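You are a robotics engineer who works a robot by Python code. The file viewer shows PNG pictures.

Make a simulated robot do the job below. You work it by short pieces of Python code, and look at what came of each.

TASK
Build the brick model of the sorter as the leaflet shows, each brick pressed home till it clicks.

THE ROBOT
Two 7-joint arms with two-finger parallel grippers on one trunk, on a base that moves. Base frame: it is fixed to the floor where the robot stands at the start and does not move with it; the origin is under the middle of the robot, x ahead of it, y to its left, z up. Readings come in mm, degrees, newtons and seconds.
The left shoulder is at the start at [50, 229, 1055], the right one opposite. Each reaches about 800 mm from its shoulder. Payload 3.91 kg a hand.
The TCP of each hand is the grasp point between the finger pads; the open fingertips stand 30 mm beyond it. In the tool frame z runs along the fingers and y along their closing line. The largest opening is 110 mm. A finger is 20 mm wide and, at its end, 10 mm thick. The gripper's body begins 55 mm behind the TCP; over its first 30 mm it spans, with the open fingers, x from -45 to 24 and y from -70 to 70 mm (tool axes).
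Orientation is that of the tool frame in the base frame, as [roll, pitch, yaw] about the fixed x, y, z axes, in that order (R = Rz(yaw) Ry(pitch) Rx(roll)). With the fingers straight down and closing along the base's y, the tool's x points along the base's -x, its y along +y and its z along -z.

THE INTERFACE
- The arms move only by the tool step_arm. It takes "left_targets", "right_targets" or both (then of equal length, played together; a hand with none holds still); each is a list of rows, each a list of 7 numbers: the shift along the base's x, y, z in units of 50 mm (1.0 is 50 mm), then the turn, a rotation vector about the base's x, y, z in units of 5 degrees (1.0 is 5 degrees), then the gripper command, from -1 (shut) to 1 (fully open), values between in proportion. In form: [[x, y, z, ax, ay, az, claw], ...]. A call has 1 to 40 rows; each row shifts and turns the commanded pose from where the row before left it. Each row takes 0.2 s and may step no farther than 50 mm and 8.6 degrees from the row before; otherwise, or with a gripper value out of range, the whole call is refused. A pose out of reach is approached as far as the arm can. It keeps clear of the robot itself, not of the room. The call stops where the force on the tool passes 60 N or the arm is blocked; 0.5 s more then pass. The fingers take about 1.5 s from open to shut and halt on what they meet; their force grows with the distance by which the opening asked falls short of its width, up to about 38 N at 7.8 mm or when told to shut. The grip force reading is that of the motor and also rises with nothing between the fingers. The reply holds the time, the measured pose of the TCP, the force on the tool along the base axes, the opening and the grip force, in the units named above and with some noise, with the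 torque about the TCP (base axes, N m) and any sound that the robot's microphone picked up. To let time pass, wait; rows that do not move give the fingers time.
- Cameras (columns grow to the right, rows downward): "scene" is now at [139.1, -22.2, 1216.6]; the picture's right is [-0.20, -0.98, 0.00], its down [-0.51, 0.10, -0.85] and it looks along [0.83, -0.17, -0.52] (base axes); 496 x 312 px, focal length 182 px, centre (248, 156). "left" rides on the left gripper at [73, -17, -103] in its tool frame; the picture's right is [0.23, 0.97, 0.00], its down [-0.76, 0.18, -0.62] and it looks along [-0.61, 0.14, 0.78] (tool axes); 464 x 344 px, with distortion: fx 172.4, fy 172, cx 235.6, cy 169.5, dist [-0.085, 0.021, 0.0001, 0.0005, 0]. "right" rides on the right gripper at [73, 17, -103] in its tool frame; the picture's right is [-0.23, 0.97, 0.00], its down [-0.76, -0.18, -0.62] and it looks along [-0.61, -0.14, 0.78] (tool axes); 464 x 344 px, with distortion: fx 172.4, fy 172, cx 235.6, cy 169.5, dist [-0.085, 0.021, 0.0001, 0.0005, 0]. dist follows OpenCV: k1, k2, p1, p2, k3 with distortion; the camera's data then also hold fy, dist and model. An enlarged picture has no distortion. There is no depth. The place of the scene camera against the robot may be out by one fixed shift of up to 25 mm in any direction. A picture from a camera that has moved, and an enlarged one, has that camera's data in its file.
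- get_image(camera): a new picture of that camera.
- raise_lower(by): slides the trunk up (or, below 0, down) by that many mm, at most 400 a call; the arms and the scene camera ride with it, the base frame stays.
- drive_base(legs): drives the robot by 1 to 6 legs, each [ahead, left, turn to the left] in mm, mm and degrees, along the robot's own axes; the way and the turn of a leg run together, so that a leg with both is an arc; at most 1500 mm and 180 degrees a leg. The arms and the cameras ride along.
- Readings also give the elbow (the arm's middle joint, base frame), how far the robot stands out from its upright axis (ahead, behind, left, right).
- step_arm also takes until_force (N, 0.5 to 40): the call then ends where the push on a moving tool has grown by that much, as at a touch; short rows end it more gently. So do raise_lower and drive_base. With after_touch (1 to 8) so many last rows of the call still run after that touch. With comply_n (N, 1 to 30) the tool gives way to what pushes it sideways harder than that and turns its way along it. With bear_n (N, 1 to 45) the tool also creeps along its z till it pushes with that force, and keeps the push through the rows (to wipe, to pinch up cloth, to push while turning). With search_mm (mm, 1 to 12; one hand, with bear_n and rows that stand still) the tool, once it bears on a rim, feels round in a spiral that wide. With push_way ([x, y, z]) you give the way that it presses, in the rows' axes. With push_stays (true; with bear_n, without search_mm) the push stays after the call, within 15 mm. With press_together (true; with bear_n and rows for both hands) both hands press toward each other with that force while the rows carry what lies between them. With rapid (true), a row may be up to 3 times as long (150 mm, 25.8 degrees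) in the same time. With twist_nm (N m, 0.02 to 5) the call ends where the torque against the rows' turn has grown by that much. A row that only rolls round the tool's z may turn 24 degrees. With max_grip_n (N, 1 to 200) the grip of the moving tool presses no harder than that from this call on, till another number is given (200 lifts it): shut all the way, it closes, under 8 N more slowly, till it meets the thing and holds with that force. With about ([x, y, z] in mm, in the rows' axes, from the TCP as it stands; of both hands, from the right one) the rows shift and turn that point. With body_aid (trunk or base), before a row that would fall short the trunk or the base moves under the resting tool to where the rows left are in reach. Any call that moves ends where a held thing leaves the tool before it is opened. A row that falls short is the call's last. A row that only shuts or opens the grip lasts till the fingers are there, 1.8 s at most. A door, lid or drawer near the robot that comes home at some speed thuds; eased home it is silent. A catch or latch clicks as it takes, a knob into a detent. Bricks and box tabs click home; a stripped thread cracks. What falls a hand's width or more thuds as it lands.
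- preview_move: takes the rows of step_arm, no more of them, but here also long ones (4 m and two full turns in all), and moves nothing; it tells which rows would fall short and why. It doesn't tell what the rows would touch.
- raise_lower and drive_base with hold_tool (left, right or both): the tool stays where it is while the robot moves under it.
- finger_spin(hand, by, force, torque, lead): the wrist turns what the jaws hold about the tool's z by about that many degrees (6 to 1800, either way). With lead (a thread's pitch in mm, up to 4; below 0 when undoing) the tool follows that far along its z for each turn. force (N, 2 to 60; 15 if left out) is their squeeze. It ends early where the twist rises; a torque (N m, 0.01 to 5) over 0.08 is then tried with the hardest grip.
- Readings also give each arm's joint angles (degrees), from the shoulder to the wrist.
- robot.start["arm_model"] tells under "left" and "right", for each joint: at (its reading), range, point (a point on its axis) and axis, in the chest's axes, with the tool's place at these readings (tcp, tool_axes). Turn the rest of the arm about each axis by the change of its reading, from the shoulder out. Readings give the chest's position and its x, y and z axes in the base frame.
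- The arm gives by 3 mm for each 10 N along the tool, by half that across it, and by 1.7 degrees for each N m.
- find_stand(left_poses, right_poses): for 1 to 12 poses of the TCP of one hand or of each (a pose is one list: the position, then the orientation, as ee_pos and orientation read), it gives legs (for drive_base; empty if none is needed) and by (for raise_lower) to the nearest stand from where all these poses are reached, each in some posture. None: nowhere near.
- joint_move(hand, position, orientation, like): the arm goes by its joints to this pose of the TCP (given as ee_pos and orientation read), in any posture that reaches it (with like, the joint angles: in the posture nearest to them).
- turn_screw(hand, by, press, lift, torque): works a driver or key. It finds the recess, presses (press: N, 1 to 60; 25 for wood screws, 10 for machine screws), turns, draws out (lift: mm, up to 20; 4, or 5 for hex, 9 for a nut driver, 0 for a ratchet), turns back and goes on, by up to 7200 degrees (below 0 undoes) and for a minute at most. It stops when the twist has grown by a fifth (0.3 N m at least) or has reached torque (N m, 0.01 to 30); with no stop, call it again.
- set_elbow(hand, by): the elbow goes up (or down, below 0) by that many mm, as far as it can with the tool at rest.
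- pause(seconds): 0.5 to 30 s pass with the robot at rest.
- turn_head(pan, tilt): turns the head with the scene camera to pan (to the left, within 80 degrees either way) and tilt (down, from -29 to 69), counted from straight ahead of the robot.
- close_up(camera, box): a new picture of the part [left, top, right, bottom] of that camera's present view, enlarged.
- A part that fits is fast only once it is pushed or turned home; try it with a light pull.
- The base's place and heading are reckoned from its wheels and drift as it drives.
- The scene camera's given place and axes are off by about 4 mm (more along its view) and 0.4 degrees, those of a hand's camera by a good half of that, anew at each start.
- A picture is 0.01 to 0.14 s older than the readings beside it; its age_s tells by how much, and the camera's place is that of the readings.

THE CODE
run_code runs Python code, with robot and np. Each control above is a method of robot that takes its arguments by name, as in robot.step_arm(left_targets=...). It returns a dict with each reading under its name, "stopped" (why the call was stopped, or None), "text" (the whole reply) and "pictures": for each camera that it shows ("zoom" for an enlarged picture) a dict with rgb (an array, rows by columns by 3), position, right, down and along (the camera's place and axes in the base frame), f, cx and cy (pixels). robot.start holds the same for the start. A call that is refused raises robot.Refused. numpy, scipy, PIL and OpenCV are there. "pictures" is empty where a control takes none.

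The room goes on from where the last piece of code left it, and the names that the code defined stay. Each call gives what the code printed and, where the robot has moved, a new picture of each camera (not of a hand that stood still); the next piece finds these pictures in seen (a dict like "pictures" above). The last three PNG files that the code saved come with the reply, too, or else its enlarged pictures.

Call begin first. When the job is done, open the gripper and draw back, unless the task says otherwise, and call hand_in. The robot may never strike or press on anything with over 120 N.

Request:
begin()

```text
The code runs in /workdir/runs/start0.
t: 0.0
left_ee_pos: [371.4, 188.5, 1057.7]
left_orientation: [-179.9, 0.1, -180.0]
left_contact_force: [0.0, 0.1, 0.2]
left_moment: [0.02, 0.01, 0.0]
left_gripper_width: 110.1
left_grip_force: 0.0
left_joint angles: [102.9, 46.1, -67.7, 111.6, -68.3, 115.2, -107.8]
left_elbow: [269.8, 440.0, 1113.0]
right_ee_pos: [377.7, -177.3, 1063.2]
right_orientation: [-179.9, 0.0, -179.9]
right_contact_force: [-0.3, 0.4, 0.1]
right_moment: [-0.01, 0.02, -0.03]
right_gripper_width: 110.0
right_grip_force: 0.1
right_joint angles: [103.9, 43.4, -68.4, 109.3, -68.3, 115.2, -107.3]
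right_elbow: [279.0, -429.5, 1119.7]
trunk travel left (down, up): [-275.0, 228.0]
robot x, y, heading: [-0.1, -1.5, -0.2]
stands out: [422.0, 295.0, 508.0, 497.0]
chest position: [0.1, 0.7, 1056.5]
chest axes: [[1.0, 0.0, 0.0], [0.0, 1.0, 0.0], [0.0, 0.0, 1.0]]
head pan, tilt: [-11.4, 31.7]
at 0 s; pictures: scene, right, left
```

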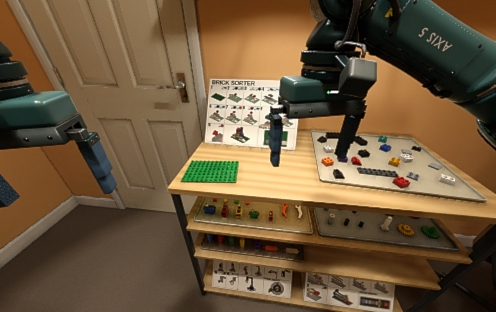

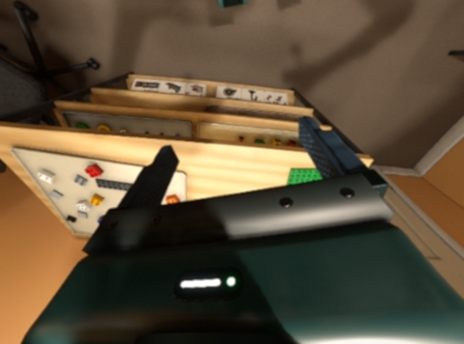

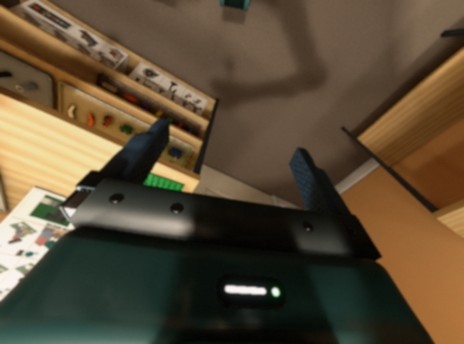

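```python
from PIL import Image
import cv2, json, time
print(robot.start.keys())
print(robot.start["arm_model"])
r=robot.close_up(camera="scene", box=[200,72,304,156])
print(r['text'])
z=r['pictures']['zoom']; print(z['rgb'].shape, {k:v for k,v in z.items() if k!='rgb'})
Image.fromarray(z['rgb']).save('a.png')
r=robot.close_up(camera="scene", box=[300,110,496,220])
Image.fromarray(r['pictures']['zoom']['rgb']).save('b.png')
```

```text
dict_keys(['stopped', 'text', 't', 'left_ee_pos', 'left_orientation', 'left_contact_force', 'left_moment', 'left_gripper_width', 'left_grip_force', 'left_joint angles', 'left_elbow', 'right_ee_pos', 'right_orientation', 'right_contact_force', 'right_moment', 'right_gripper_width', 'right_grip_force', 'right_joint angles', 'right_elbow', 'trunk travel left (down, up)', 'robot x, y, heading', 'stands out', 'chest position', 'chest axes', 'head pan, tilt', 'pictures', 'arm_model'])
{'left': {'at': [102.87, 46.07, -67.7, 111.55, -68.33, 115.16, -107.81], 'range': [[-66.0, 170.0], [-23.0, 147.0], [-147.0, 147.0], [2.0, 144.0], [-164.0, 164.0], [-115.0, 115.0], [-172.0, 172.0]], 'point': [[50.0, 164.6, 0.0], [50.0, 229.0, 0.0], [112.9, 296.0, 14.4], [271.0, 439.4, 58.3], [314.3, 365.4, 105.8], [370.9, 189.6, 192.5], [370.8, 189.6, 137.5]], 'axis': [[0.0, -1.0, 0.0], [-0.2227, 0.0, 0.9749], [-0.6764, -0.7202, -0.1545], [0.4724, -0.2632, -0.8411], [-0.2772, 0.8616, -0.4253], [0.952, 0.3062, -0.0001], [0.0001, 0.0002, 1.0]], 'slides': [False, False, False, False, False, False, False], 'tcp': [370.8, 189.6, 2.5], 'tool_axes': [[-1.0, -0.0003, 0.0001], [-0.0003, 1.0, -0.0002], [-0.0001, -0.0002, -1.0]]}, 'right': {'at': [103.93, 43.42, -68.36, 109.29, -68.35, 115.16, -107.27], 'range': [[-66.0, 170.0], [-23.0, 147.0], [-147.0, 147.0], [2.0, 144.0],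 [-164.0, 164.0], [-115.0, 115.0], [-172.0, 172.0]], 'point': [[50.0, -164.6, 0.0], [50.0, -229.0, 0.0], [115.6, -292.9, 16.3], [279.2, -428.6, 64.4], [321.8, -354.1, 111.9], [376.6, -177.8, 198.7], [376.6, -177.8, 143.7]], 'axis': [[0.0, -1.0, 0.0], [0.2407, 0.0, -0.9706], [0.7049, -0.6874, 0.1748], [-0.4697, -0.2678, 0.8412], [0.2688, 0.8643, 0.4252], [-0.9549, 0.297, 0.0], [0.0, 0.0, -1.0]], 'slides': [False, False, False, False, False, False, False], 'tcp': [376.6, -177.8, 8.7], 'tool_axes': [[-1.0, 0.0001, 0.0], [0.0001, 1.0, 0.0], [0.0, 0.0, -1.0]]}}
3.71 times; it has an f, cx and cy of its own
(312, 496, 3) {'position': array([ 139.1,  -22.2, 1216.6]), 'right': array([-0.198 , -0.9802,  0.    ]), 'down': array([-0.5144,  0.1039, -0.8512]), 'along': array([ 0.8344, -0.1685, -0.5248]), 'f': 675.9, 'cx': 233.1, 'cy': 312.0, 'age_s': 0.014}
at 0 s; pictures: a.png, b.png
```

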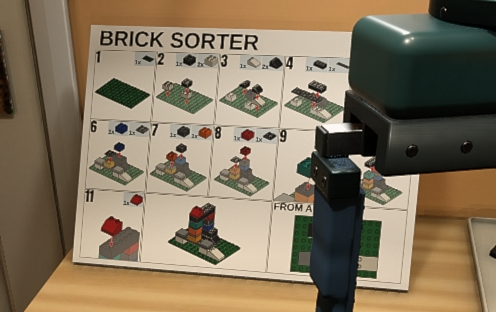

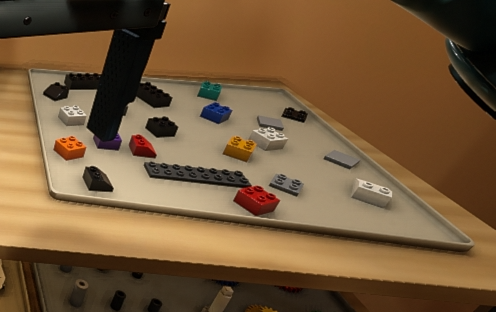

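```python
from scipy.spatial.transform import Rotation as Rot
S=dict(robot.start)
def upd(r):
    global S
    for k,v in r.items():
        if k not in('pictures',): S[k]=v
    return r
def Rm(o): return Rot.from_euler('xyz',o,degrees=True).as_matrix()
def ray(p,u,v):
    if p.get('dist') is not None:
        K=np.array([[p['f'],0,p['cx']],[0,p.get('fy',p['f']),p['cy']],[0,0,1]])
        xy=cv2.undistortPoints(np.array([[[u,v]]],float),K,np.array(p['dist'],float))[0,0]
    else:
        xy=[(u-p['cx'])/p['f'],(v-p['cy'])/p.get('fy',p['f'])]
    d=np.array(p['along'])+xy[0]*np.array(p['right'])+xy[1]*np.array(p['down'])
    return np.array(p['position'],float),d/np.linalg.norm(d)
def onz(p,u,v,z):
    o,d=ray(p,u,v); return o+d*(z-o[2])/d[2]
def proj(p,P):
    P=np.atleast_2d(np.array(P,float))-np.array(p['position'])
    X=P@np.array(p['right']);Y=P@np.array(p['down']);Z=P@np.array(p['along'])
    x=X/Z;y=Y/Z
    if p.get('dist') is not None:
        k1,k2,p1,p2,k3=p['dist'];r2=x*x+y*y
        f=1+k1*r2+k2*r2*r2+k3*r2**3
        x,y=x*f+2*p1*x*y+p2*(r2+2*x*x),y*f+p1*(r2+2*y*y)+2*p2*x*y
    return np.c_[x*p['f']+p['cx'],y*p.get('fy',p['f'])+p['cy']]
def tri(*obs):
    A=np.zeros((3,3));b=np.zeros(3);rs=[]
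    for p,u,v in obs:
        o,d=ray(p,u,v);M=np.eye(3)-np.outer(d,d);A+=M;b+=M@o;rs.append((o,M))
    X=np.linalg.solve(A,b)
    return X,[round(float(np.linalg.norm(M@(X-o))),1) for o,M in rs]
def save(p,name,s=1):
    im=p['rgb'] if isinstance(p,dict) else p
    if s!=1: im=cv2.resize(im,None,fx=s,fy=s,interpolation=cv2.INTER_CUBIC)
    Image.fromarray(im).save(name)
def zoom(cam,box,name=None,s=2):
    r=robot.close_up(camera=cam,box=[int(b) for b in box]); p=r['pictures']['zoom']
    if name: save(p,name,s)
    return p
print({k:(v if k!='rgb' else v.shape) for k,v in robot.start['pictures']['right'].items()})
ps=robot.start['pictures']['scene'];pr=robot.start['pictures']['right'];pl=robot.start['pictures']['left']
print(tri((ps,401,182),(pr,94,171)))
print(tri((ps,447,179),(pr,46,176)))
print(tri((ps,236,182),(pr,291,169)))
r=upd(robot.step_arm(right_targets=[[-0.3,-0.8,0.3,0,0,0,1]]*5))
print(r['text'])
```

```text
{'position': array([ 303.4, -160.9, 1166.8]), 'right': array([ 0.228 ,  0.9736, -0.0011]), 'down': array([ 0.762 , -0.1777,  0.6228]), 'along': array([ 0.6062, -0.1429, -0.7824]), 'f': 172.4, 'cx': 235.6, 'cy': 169.5, 'fy': 172.0, 'dist': array([-0.085 ,  0.021 ,  0.0001,  0.0005,  0.    ]), 'model': 'radial', 'age_s': 0.035, 'rgb': (344, 464, 3)}
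(array([ 468.67877663, -559.90012659,  857.63899139]), [3.2, 3.2])
(array([ 456.29941319, -720.13171603,  851.23343037]), [5.3, 5.3])
(array([612.96629091, -79.8366611 , 815.14023316]), [5.2, 5.2])
t: 1.6
left_ee_pos: [371.7, 188.5, 1057.7]
left_orientation: [-179.9, 0.1, -180.0]
left_contact_force: [-0.5, -0.1, -0.3]
left_moment: [0.01, 0.03, 0.04]
left_gripper_width: 110.1
left_grip_force: 0.1
left_joint angles: [103.0, 46.0, -67.6, 111.4, -68.2, 115.3, -107.8]
left_elbow: [269.8, 440.0, 1113.0]
right_ee_pos: [307.7, -360.0, 1129.6]
right_orientation: [179.9, 0.0, 180.0]
right_contact_force: [-0.5, -0.2, -0.4]
right_moment: [-0.04, 0.01, -0.02]
right_gripper_width: 110.0
right_grip_force: 0.0
right_joint angles: [168.8, 68.0, -130.0, 107.5, -54.4, 115.6, -142.2]
right_elbow: [88.2, -509.3, 1177.9]
right hand out of reach, approached as far as the arm can: row 5 (row 5: joint 1, 6 at its end (1 is at the shoulder); short by 20.0 mm and 0.0 degrees)
right joints allow a turn about the tool's z of: [310.0, -30.0]
trunk travel left (down, up): [-275.0, 228.0]
robot x, y, heading: [-0.1, -1.5, -0.2]
stands out: [416.0, 295.0, 507.0, 580.0]
chest position: [-1.7, 1.0, 1054.2]
chest axes: [[1.0, 0.0, -0.0003], [0.0, 1.0, -0.0001], [0.0003, 0.0001, 1.0]]
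head pan, tilt: [-11.4, 31.7]
at 2 s; pictures: scene, right
```

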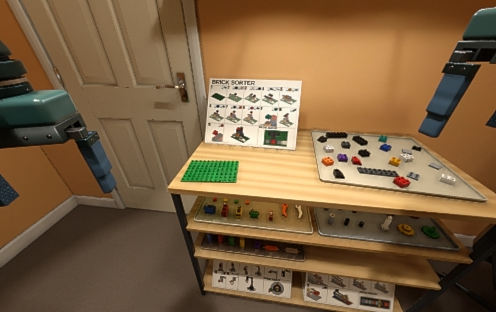

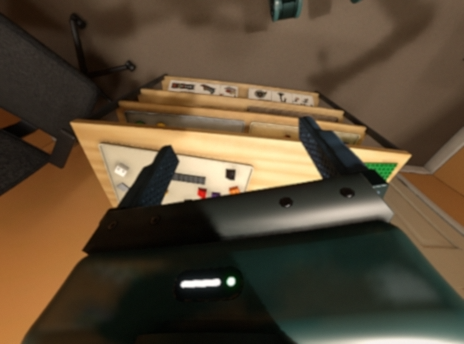

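```python
zoom('scene',[200,76,310,152],'a.png')
zoom('scene',[205,82,260,124],'b.png')
zoom('scene',[250,82,305,124],'c.png')
```

```text
at 2 s; pictures: a.png, b.png, c.png
```

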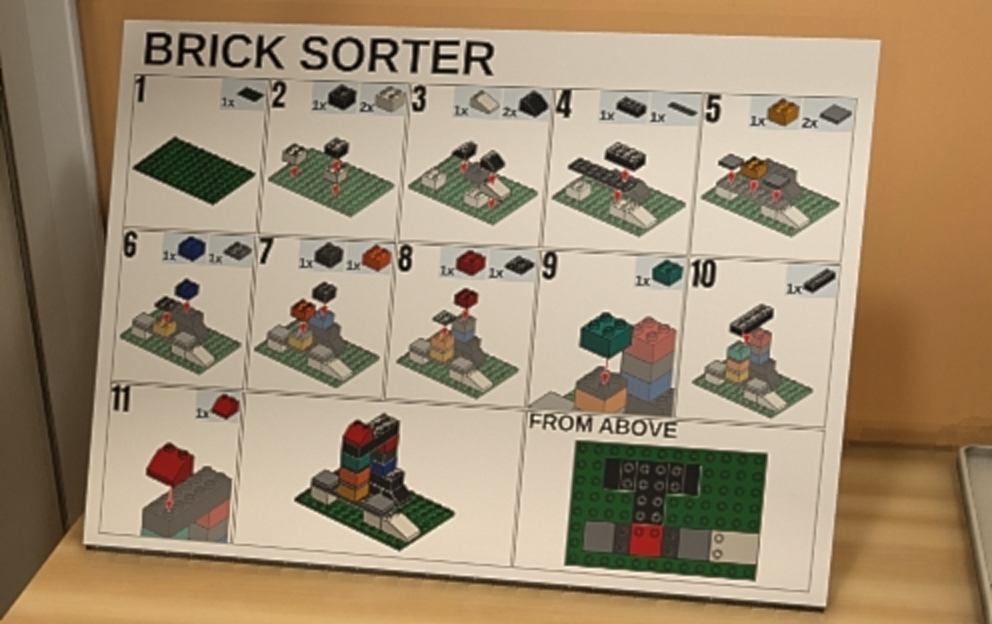

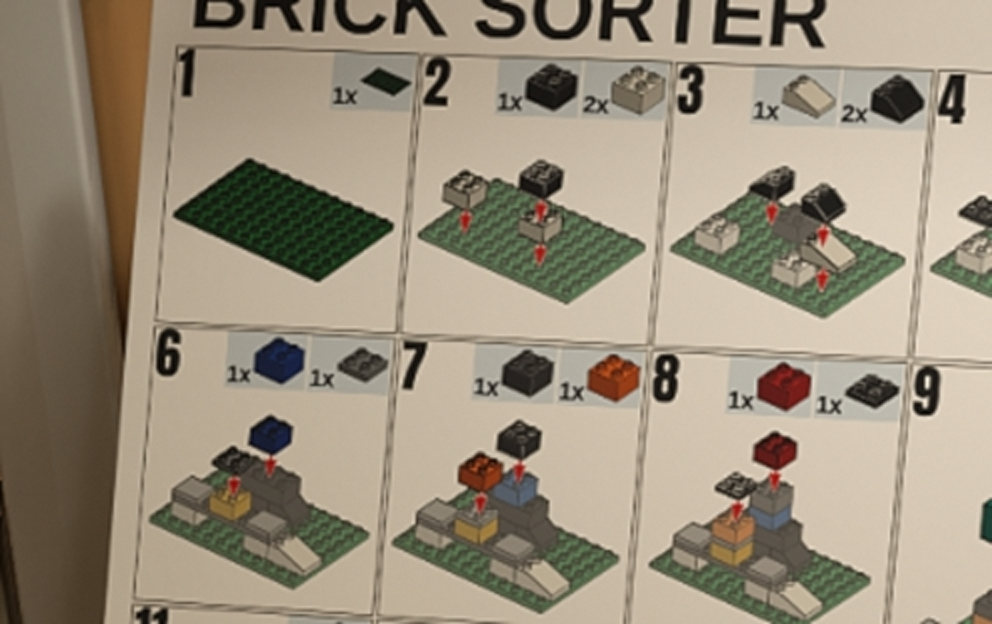

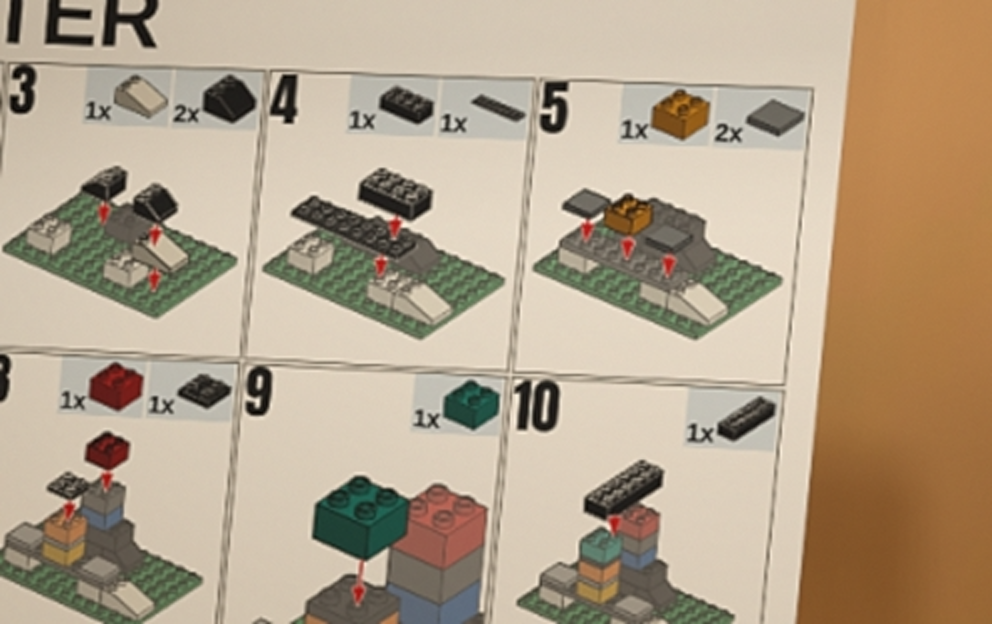

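```python
ps=seen['scene'];pr2=seen['right']
print({k:v for k,v in ps.items() if k!='rgb'})
save(ps,'a.png',3); save(pr2,'b.png',3)
print('table FL',tri((ps,168,188),(pr2,411,153),(pr,373,158)))
print('tray FL',tri((ps,320,180),(pr2,251,166),(pr,186,172)))
print('tray FR',tri((ps,486,200),(pr2,100,143),(pr,12,148)))
```

```text
{'position': array([ 139.4,  -22.1, 1215.3]), 'right': array([-1.979e-01, -9.802e-01,  1.000e-04]), 'down': array([-0.5147,  0.1038, -0.8511]), 'along': array([ 0.8342, -0.1685, -0.5251]), 'f': 182.0, 'cx': 248.0, 'cy': 156.0, 'age_s': 0.031}
table FL (array([638.15070391, 145.62266829, 799.97680688]), [8.2, 4.6, 3.8])
tray FL (array([ 567.62252405, -366.07639043,  805.99810113]), [9.4, 5.4, 6.6])
tray FR (array([ 371.90732731, -758.25769355,  830.66735269]), [6.5, 3.0, 7.2])
at 2 s; pictures: a.png, b.png
```

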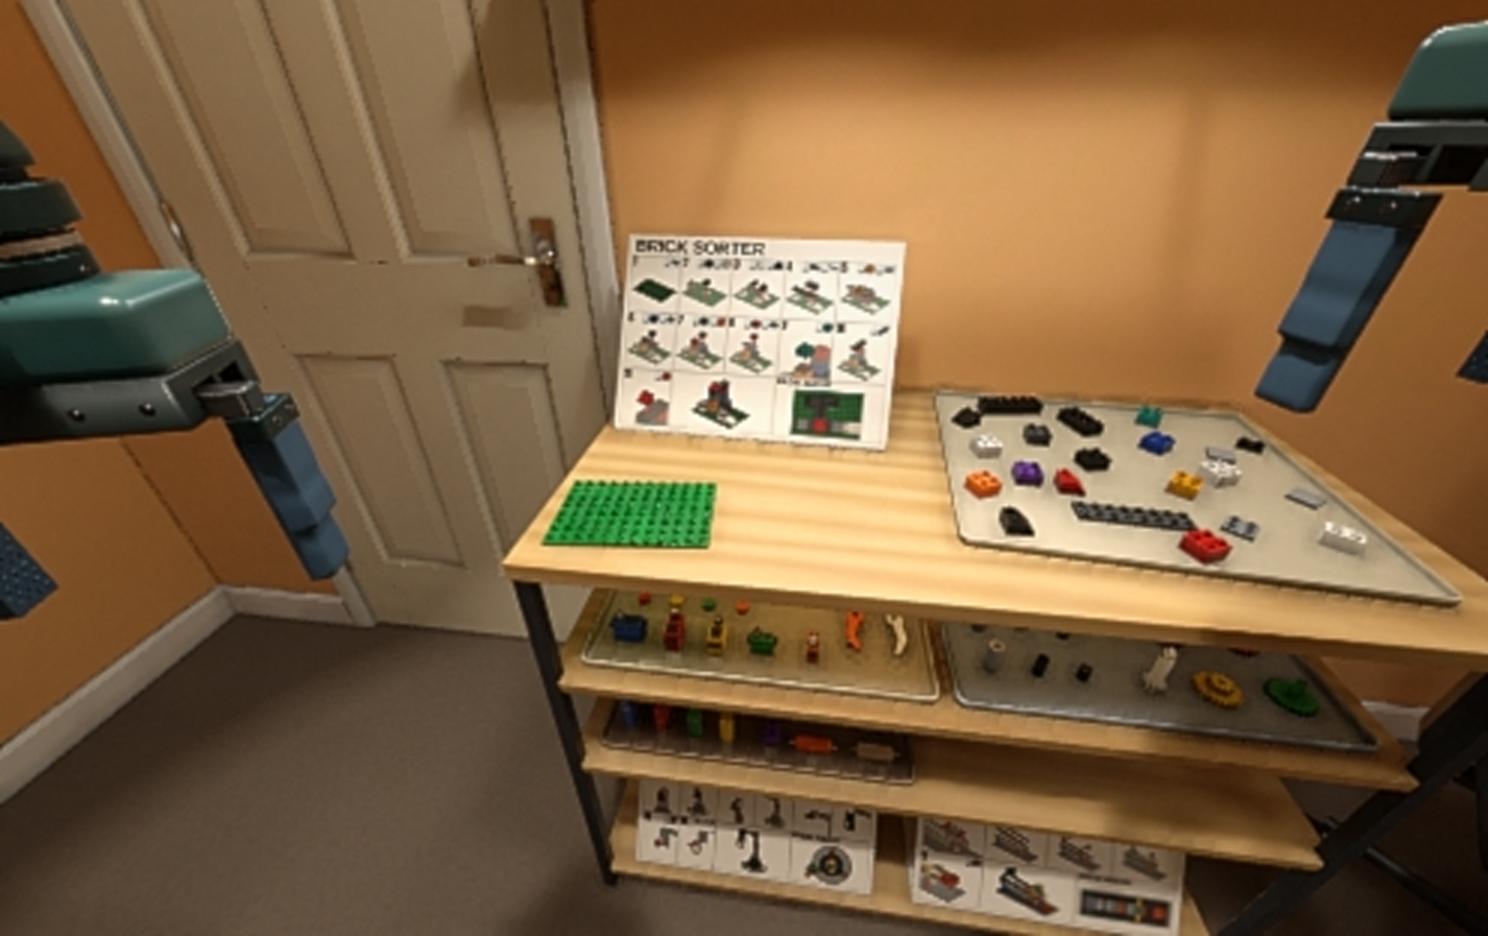

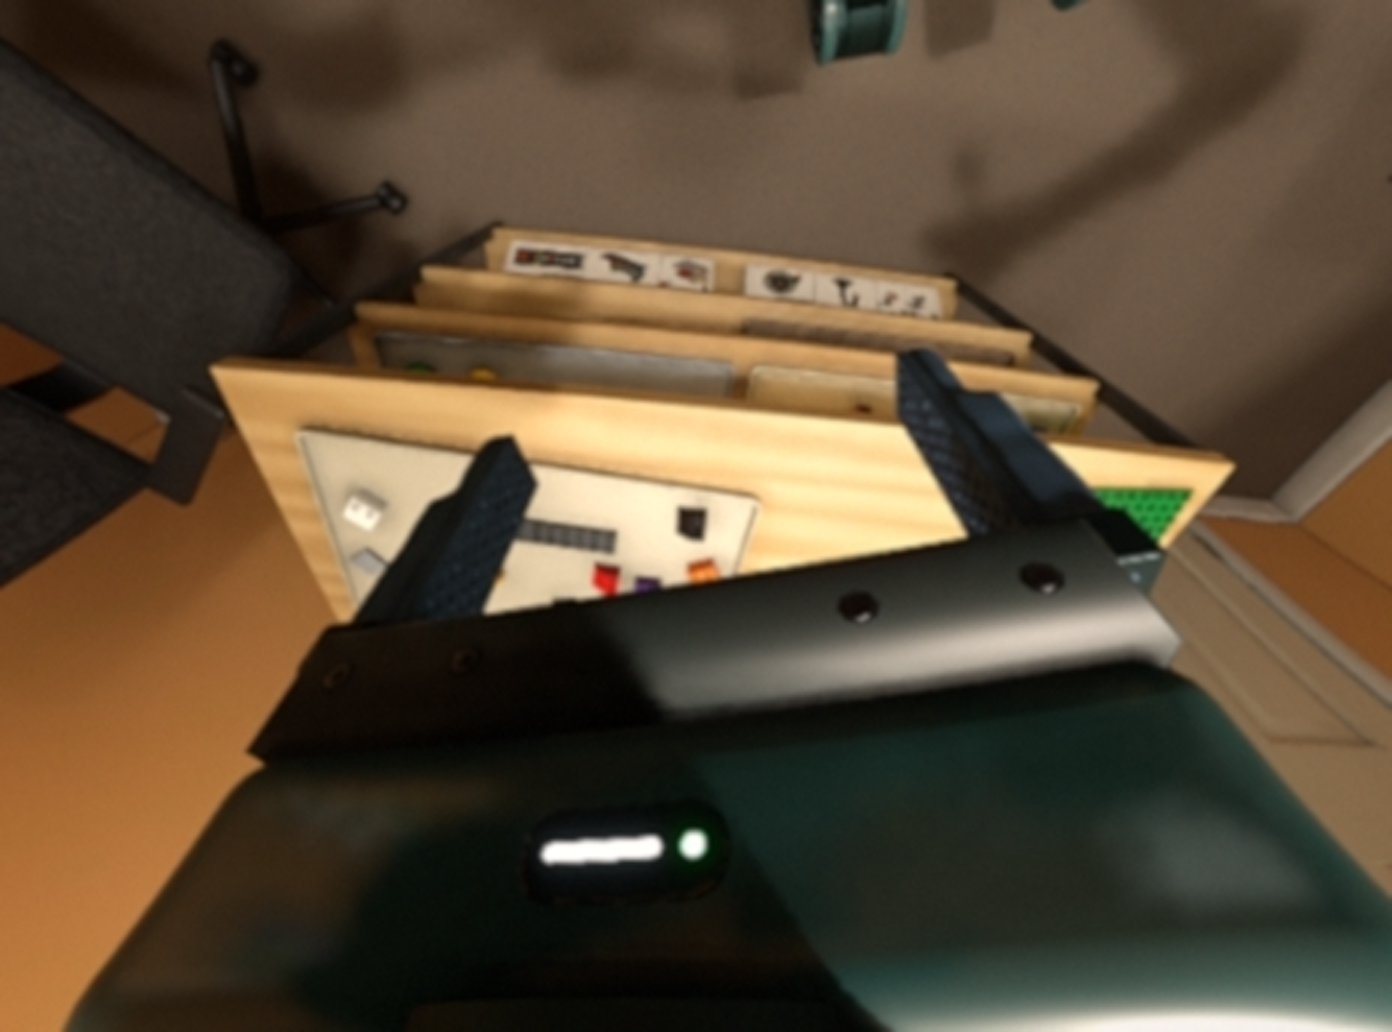

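```python
for z in (790,810,830):
    print(z)
    for n,(u,v) in dict(FL=(504,565),Fm=(1000,605),FR=(1487,645),BL=(612,425),Bm=(915,388),plFL=(543,545),plFR=(710,547),plBR=(716,484),plBL=(577,481),trFL=(960,542),trFR=(1460,603),trBL=(935,392),trBR=(1240,405),lfL=(613,430),lfR=(886,449)).items():
        print(n,onz(ps,u/3,v/3,z).round(0),end='; ')
    print()
    print('hand',[onz(pr2,u/3,v/3,z).round(0) for u,v in[(212,367),(1235,463),(300,430),(755,497)]])
```

```text
790
FL [661. 154. 790.]; Fm [ 492. -369.  790.]; FR [ 351. -802.  790.]; BL [996.  34. 790.]; Bm [1040. -543.  790.]; plFL [689. 114. 790.]; plFR [646. -83. 790.]; plBR [ 781. -111.  790.]; plBL [828.  82. 790.]; trFL [ 595. -382.  790.]; trFR [ 398. -848.  790.]; trBL [1014. -572.  790.]; trBR [  851. -1089.   790.]; lfL [977.  32. 790.]; lfR [ 827. -389.  790.]; 
hand [array([ 303., -841.,  790.]), array([648., 155., 790.]), array([ 384., -802.,  790.]), array([ 575., -369.,  790.])]
810
FL [637. 146. 810.]; Fm [ 475. -352.  810.]; FR [ 341. -765.  810.]; BL [956.  31. 810.]; Bm [ 997. -519.  810.]; plFL [664. 108. 810.]; plFR [622. -80. 810.]; plBR [ 750. -107.  810.]; plBL [795.  77. 810.]; trFL [ 574. -365.  810.]; trFR [ 386. -809.  810.]; trBL [ 973. -546.  810.]; trBR [  817. -1039.   810.]; lfL [938.  30. 810.]; lfR [ 794. -371.  810.]; 
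hand [array([ 300., -818.,  810.]), array([630., 133., 810.]), array([ 377., -782.,  810.]), array([ 559., -368.,  810.])]
830
FL [612. 138. 830.]; Fm [ 459. -336.  830.]; FR [ 331. -729.  830.]; BL [915.  29. 830.]; Bm [ 955. -494.  830.]; plFL [638. 102. 830.]; plFR [598. -77. 830.]; plBR [ 720. -103.  830.]; plBL [763.  72. 830.]; trFL [ 552. -348.  830.]; trFR [ 374. -770.  830.]; trBL [ 932. -520.  830.]; trBR [ 784. -989.  830.]; lfL [898.  27. 830.]; lfR [ 762. -354.  830.]; 
hand [array([ 297., -796.,  830.]), array([611., 110., 830.]), array([ 370., -761.,  830.]), array([ 544., -366.,  830.])]
at 2 s; pictures: none, as the robot has not moved
```

```python
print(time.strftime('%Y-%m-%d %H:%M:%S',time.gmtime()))
ims=[]
for pan,tilt in[(-60,55),(0,69),(60,55)]:
    r=upd(robot.turn_head(pan=pan,tilt=tilt))
    p=robot.get_image(camera='scene')['pictures']['scene']; ims.append(p)
    print(pan,tilt,p['position'])
for p,n in zip(ims,'abc'): save(p,n+'.png',2)
r=upd(robot.turn_head(pan=-18,tilt=35))
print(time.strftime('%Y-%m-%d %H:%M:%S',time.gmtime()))
```

```text
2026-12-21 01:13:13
-60 55 [  72.9  -75.4 1174.2]
0 69 [ 9.4800e+01 -1.0000e-01  1.1559e+03]
60 55 [  72.7   75.5 1174.2]
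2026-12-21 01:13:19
at 8 s; pictures: scene, a.png, b.png, c.png
```

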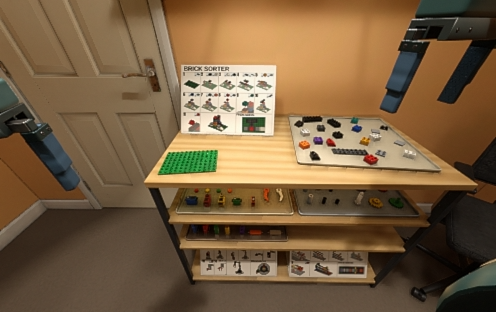

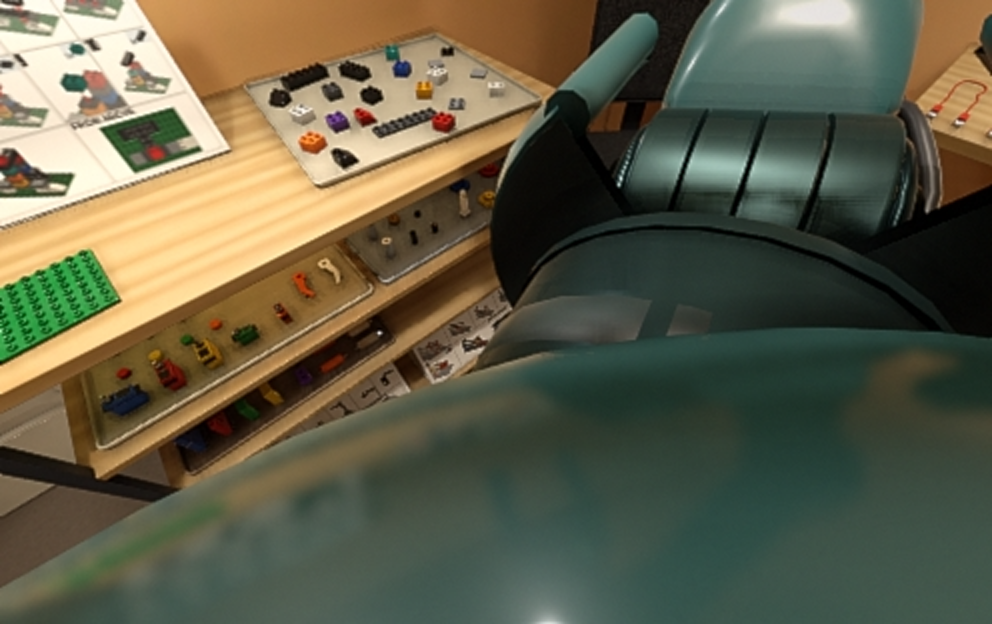

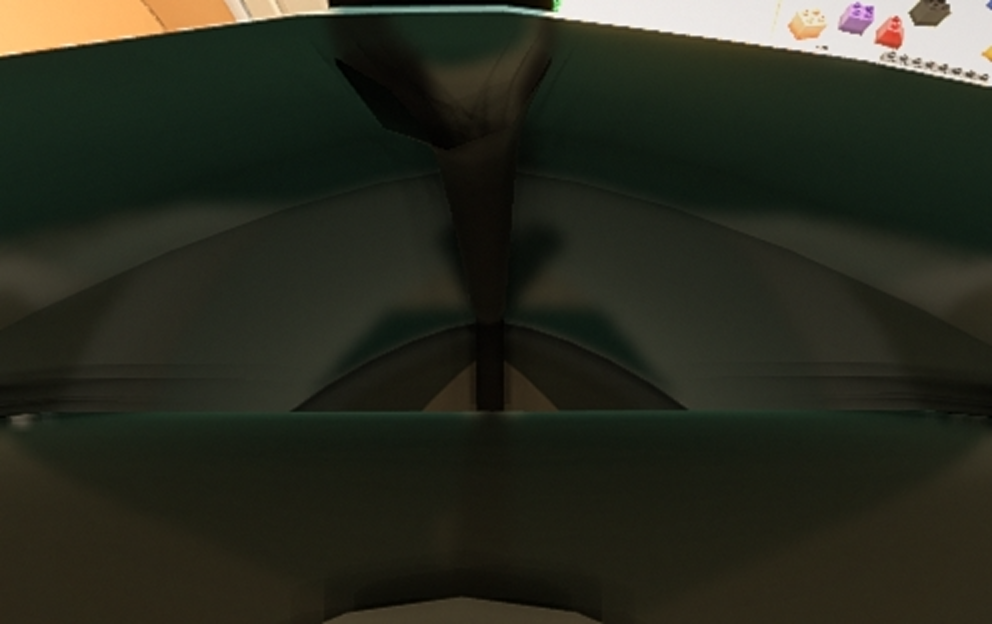

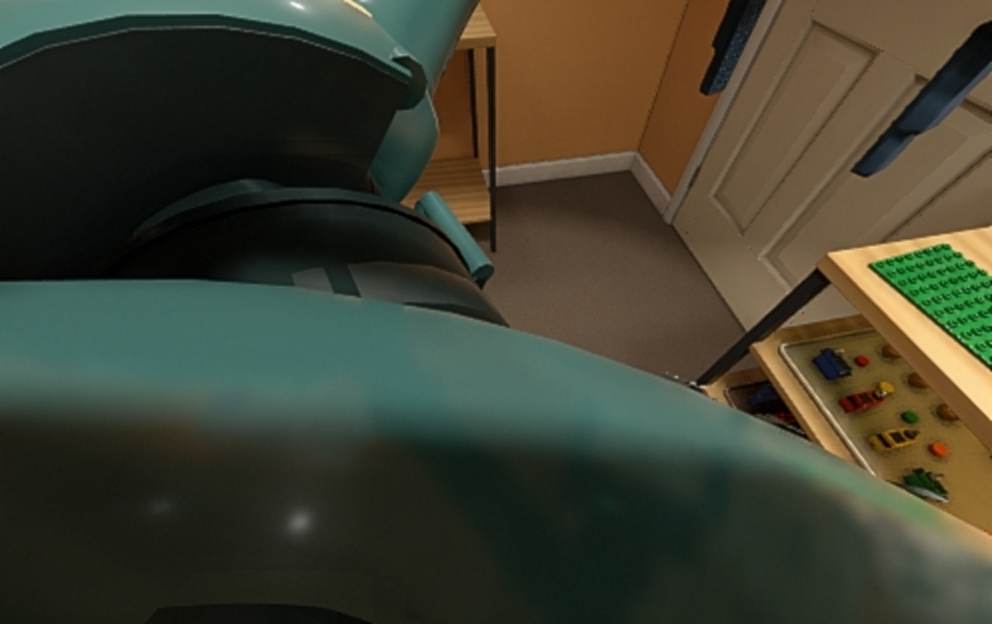

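```python
ps=seen['scene']
for z in (805,):
    for n,(u,v) in dict(FL=(144,182),FR=(476,184),BL=(181,131),plFL=(158,174),plFR=(216,172),trFL=(297,165),trFR=(441,171),trBL=(289,115),trBR=(381,116)).items():
        print(n,onz(ps,u,v,z).round(0),end='; ')
r=upd(robot.drive_base(legs=[[0,0,-18],[150,100,0]]))
print(r['text'])
r=upd(robot.turn_head(pan=0,tilt=25))
```

```text
FL [646. 150. 805.]; FR [ 310. -851.  805.]; BL [979.  29. 805.]; plFL [674. 111. 805.]; plFR [624. -78. 805.]; trFL [ 572. -363.  805.]; trFR [ 388. -819.  805.]; trBL [ 995. -560.  805.]; trBR [  822. -1045.   805.]; t: 11.3
left_ee_pos: [584.6, 111.8, 1056.9]
left_orientation: [-180.0, -0.1, 162.1]
left_contact_force: [-0.2, 0.3, 0.4]
left_moment: [0.0, -0.02, 0.01]
left_gripper_width: 110.1
left_grip_force: 0.0
left_joint angles: [103.0, 46.0, -67.7, 111.4, -68.2, 115.3, -107.8]
left_elbow: [565.6, 384.4, 1115.2]
right_ee_pos: [352.6, -391.2, 1129.5]
right_orientation: [180.0, 0.1, 162.0]
right_contact_force: [0.1, -0.2, -0.9]
right_moment: [-0.02, 0.02, 0.0]
right_gripper_width: 110.0
right_grip_force: 0.1
right_joint angles: [168.6, 68.0, -129.9, 107.6, -54.6, 115.7, -142.1]
right_elbow: [99.1, -466.5, 1179.1]
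trunk travel left (down, up): [-274.0, 229.0]
robot x, y, heading: [176.1, 44.7, -18.0]
stands out: [416.0, 295.0, 508.0, 580.0]
chest position: [172.5, 47.8, 1053.5]
chest axes: [[0.9509, -0.3094, -0.0003], [0.3094, 0.9509, -0.0002], [0.0003, 0.0001, 1.0]]
head pan, tilt: [-18.0, 35.1]
at 12 s; pictures: scene, right, left
```

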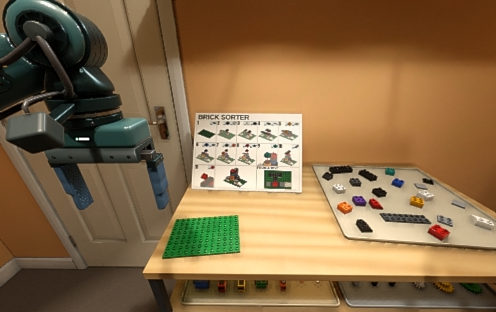

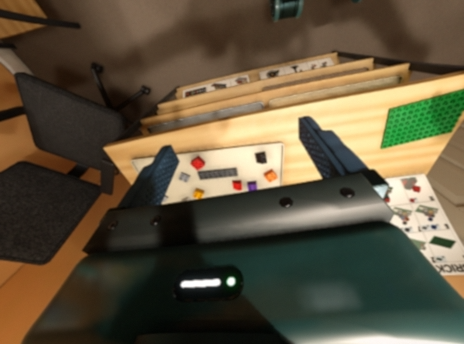

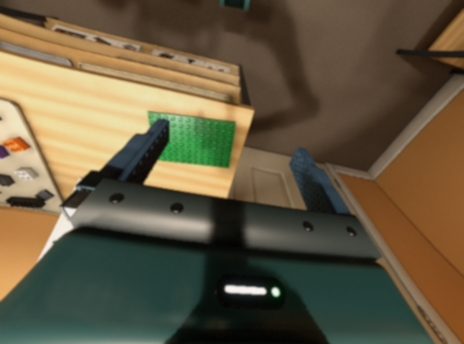

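```python
zoom('scene',[250,160,304,194],'a.png')
zoom('scene',[205,160,259,194],'b.png')
zoom('scene',[195,118,249,152],'c.png')
```

```text
at 12 s; pictures: a.png, b.png, c.png
```

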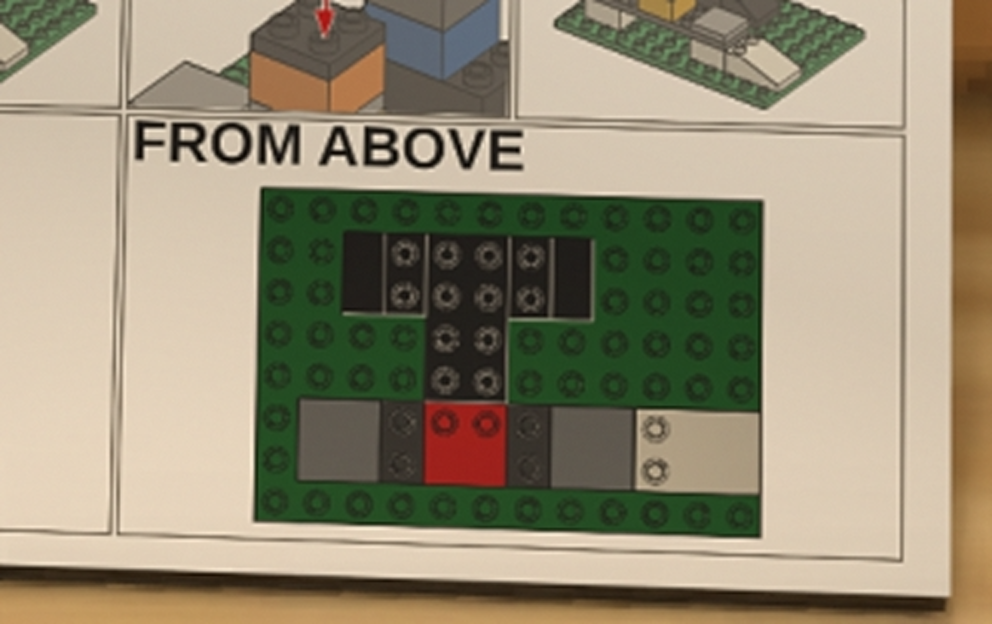

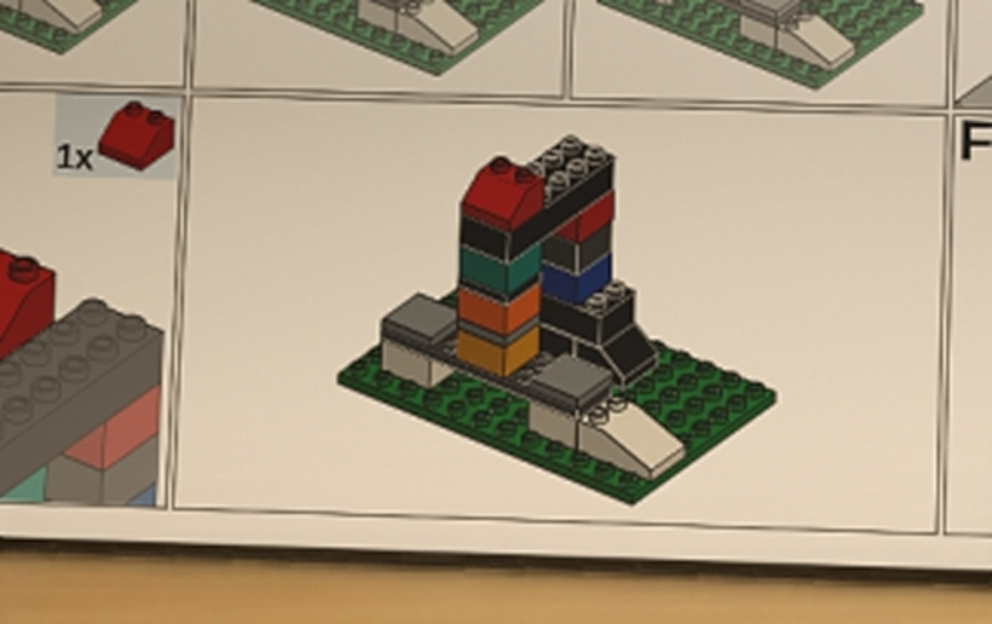

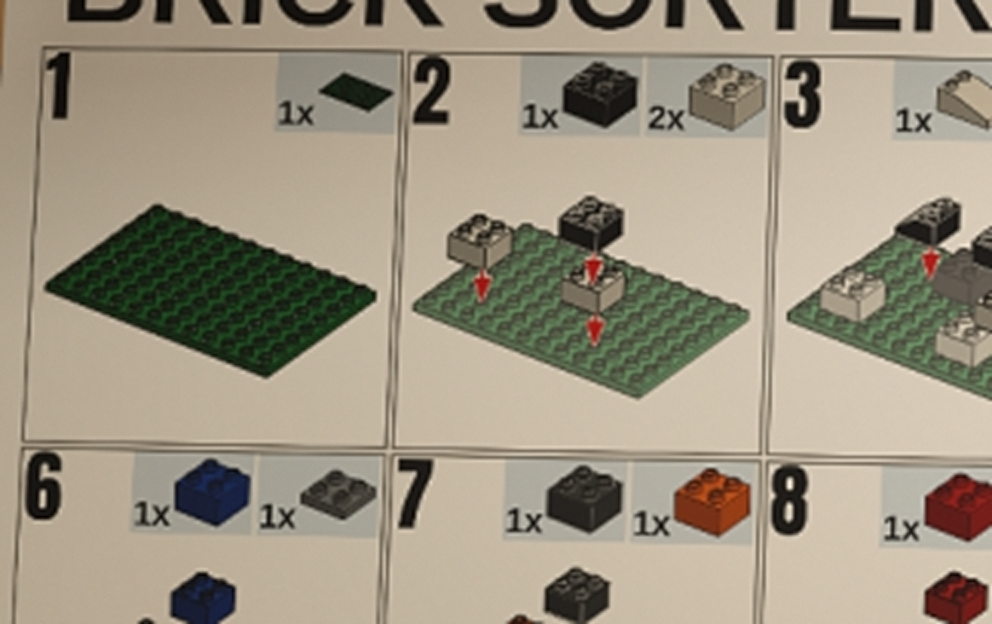

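```python
zoom('scene',[236,120,283,146],'a.png')
zoom('scene',[260,120,307,146],'b.png')
zoom('scene',[193,141,240,170],'c.png')
```

```text
at 12 s; pictures: a.png, b.png, c.png
```

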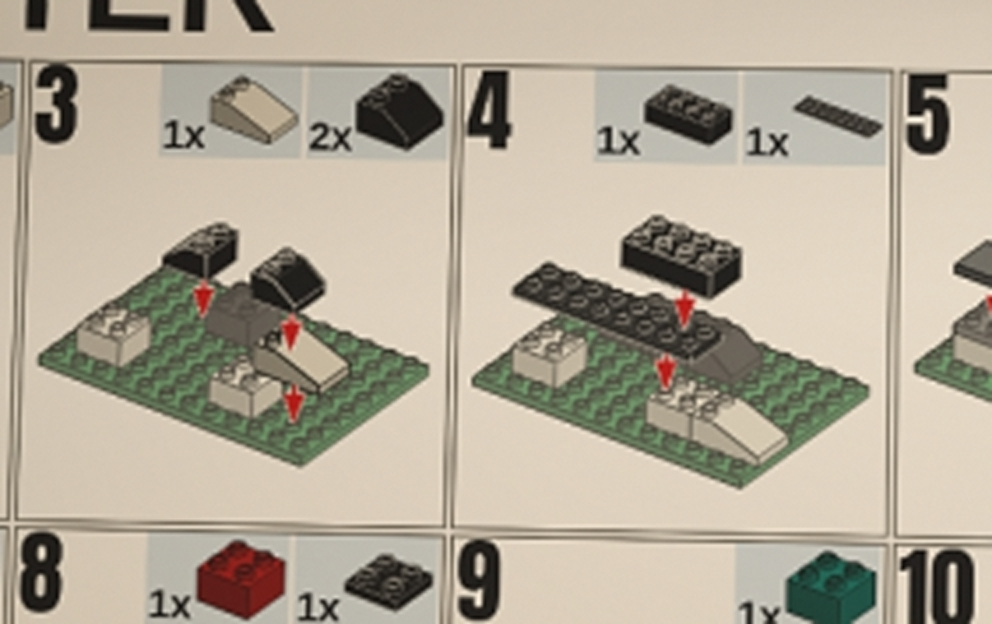

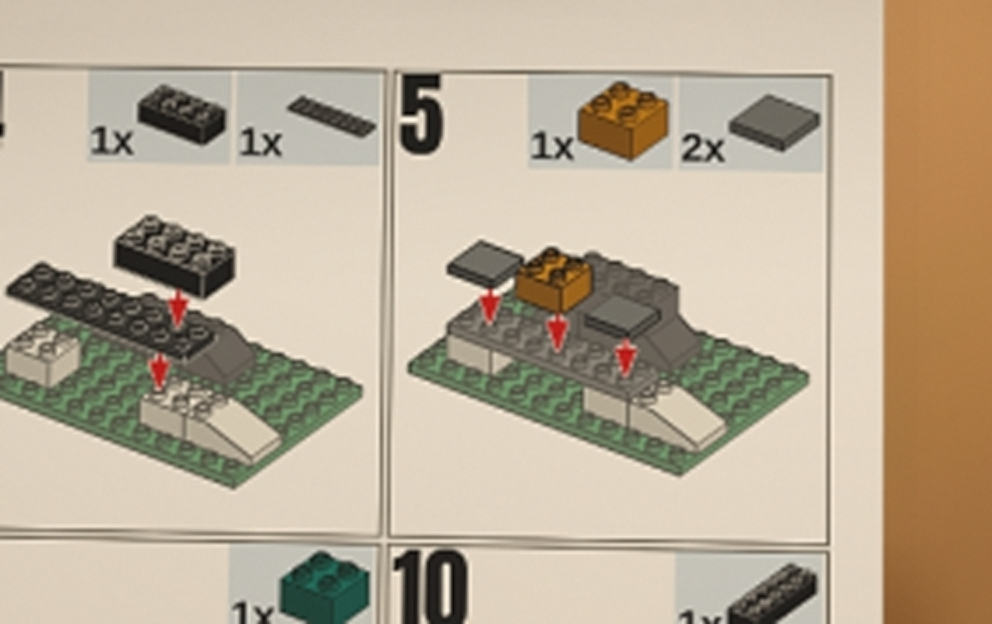

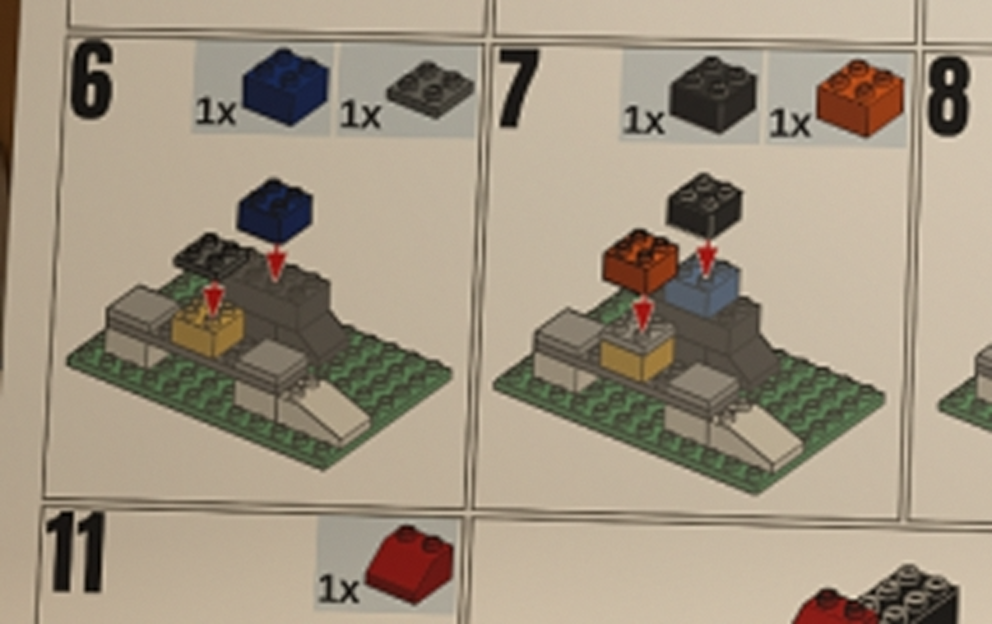

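```python
zoom('scene',[236,141,306,170],'a.png')
zoom('scene',[312,158,412,220],'b.png')
zoom('scene',[385,175,496,245],'c.png')
```

```text
at 12 s; pictures: a.png, b.png, c.png
```

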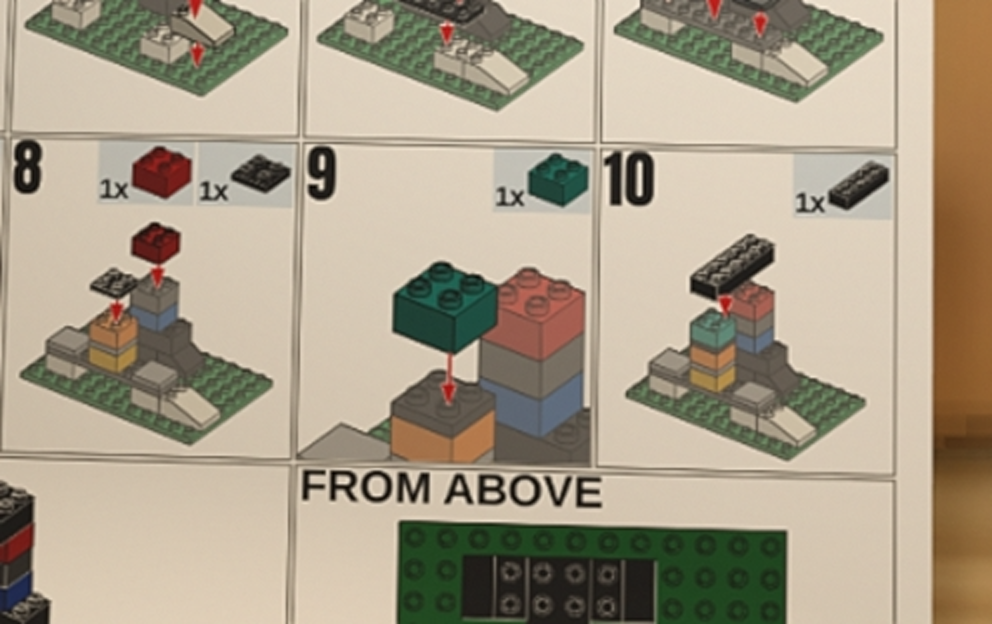

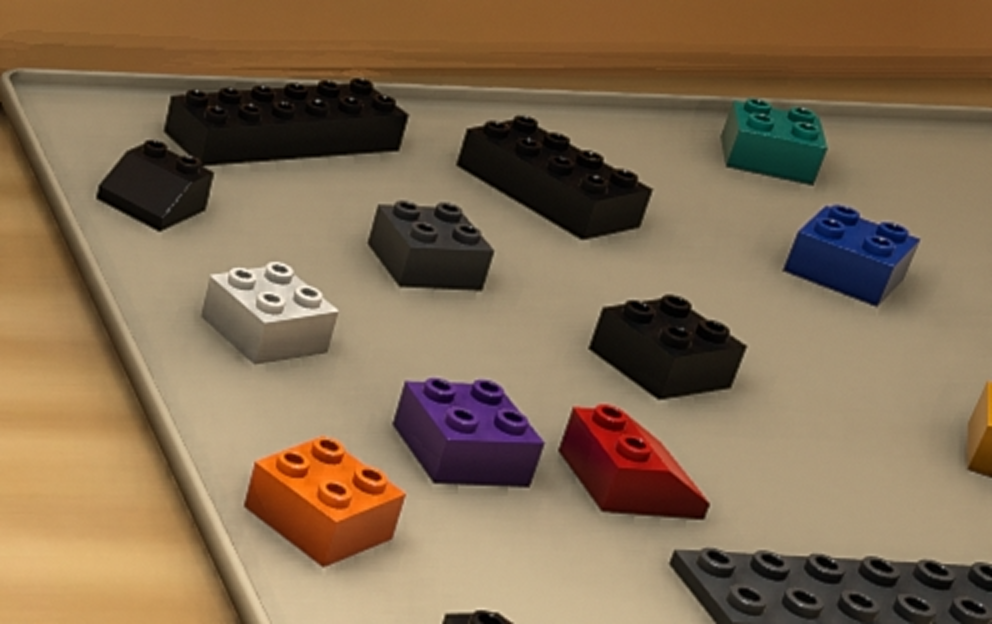

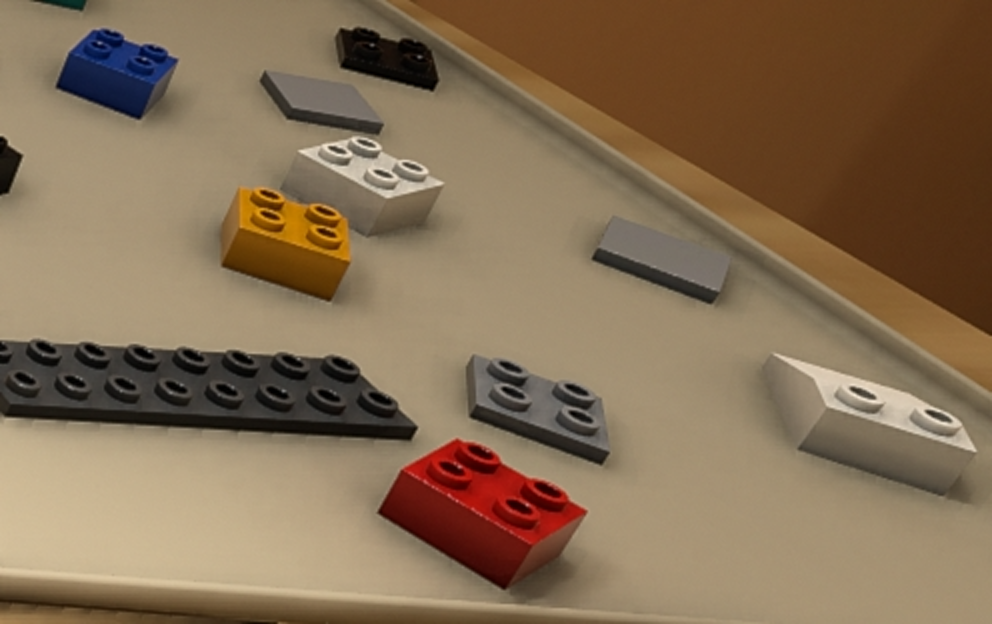

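```python
ps=seen['scene']
th=np.radians(-18); A=np.array([np.cos(th),np.sin(th),0]);B=np.array([-np.sin(th),np.cos(th),0])
def ab(P): return np.array([P@A,P@B,P[2]])
def W(a,b,z): return A*a+B*b+np.array([0,0,z])
px=dict(k26=(341,169),ks1=(327,176),k24=(368,174),teal=(390,170),dg=(355,181),blue=(398,182),w1=(339,187),k22=(379,191),purple=(359,200),rs=(375,203),orange=(344,206),ks2=(364,225),p28=(405,218),kp=(428,181),t1=(421,186),w2=(425,193),yel=(417,200),t2=(459,204),gp=(445,220),red=(439,230),ws=(482,221))
for k,(u,v) in px.items(): print(k,ab(onz(ps,u,v,820)).round(0),end='; ')
print()
for k,(u,v) in dict(FL=(143,274),F=(490,276),plFL=(162,259),plFR=(240,255),plBR=(238,215),plBL=(176,219),lfL=(191,190),lfR=(302,193)).items(): print(k,ab(onz(ps,u,v,805)).round(0),end='; ')
print(ab(np.array(S['chest position'])))
print(robot.find_stand(right_poses=[list(W(1000,-300,840))+[180,0,162]]))
print(robot.find_stand(right_poses=[list(W(1000,-600,840))+[180,0,162]]))
```

```text
k26 [1031. -332.  820.]; ks1 [ 969. -243.  820.]; k24 [ 985. -429.  820.]; teal [1021. -551.  820.]; dg [ 929. -342.  820.]; blue [ 921. -513.  820.]; w1 [ 887. -257.  820.]; k22 [ 860. -396.  820.]; purple [ 808. -291.  820.]; rs [ 791. -337.  820.]; orange [ 776. -224.  820.]; ks2 [ 693. -242.  820.]; p28 [ 721. -385.  820.]; kp [ 929. -642.  820.]; t1 [ 893. -582.  820.]; w2 [ 847. -558.  820.]; yel [ 807. -494.  820.]; t2 [ 786. -619.  820.]; gp [ 713. -499.  820.]; red [ 674. -445.  820.]; ws [ 708. -607.  820.]; 
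FL [561. 340. 805.]; F [ 555. -454.  805.]; plFL [598. 312. 805.]; plFR [609. 118. 805.]; plBR [751. 130. 805.]; plBL [734. 325. 805.]; lfL [889. 322. 805.]; lfR [ 869. -110.  805.]; [ 149.63575764   98.98464546 1053.6       ]
{'stopped': None, 'text': 'legs: [[75.0, -300.0, 0.0], [0.0, 0.0, 60.0]]\nby: 0.0', 'legs': [[75.0, -300.0, 0.0], [0.0, 0.0, 60.0]], 'by': 0.0, 'pictures': {}}
{'stopped': None, 'text': 'legs: [[75.0, -600.0, 0.0], [0.0, 0.0, 60.0]]\nby: 0.0', 'legs': [[75.0, -600.0, 0.0], [0.0, 0.0, 60.0]], 'by': 0.0, 'pictures': {}}
at 12 s; pictures: scene
```

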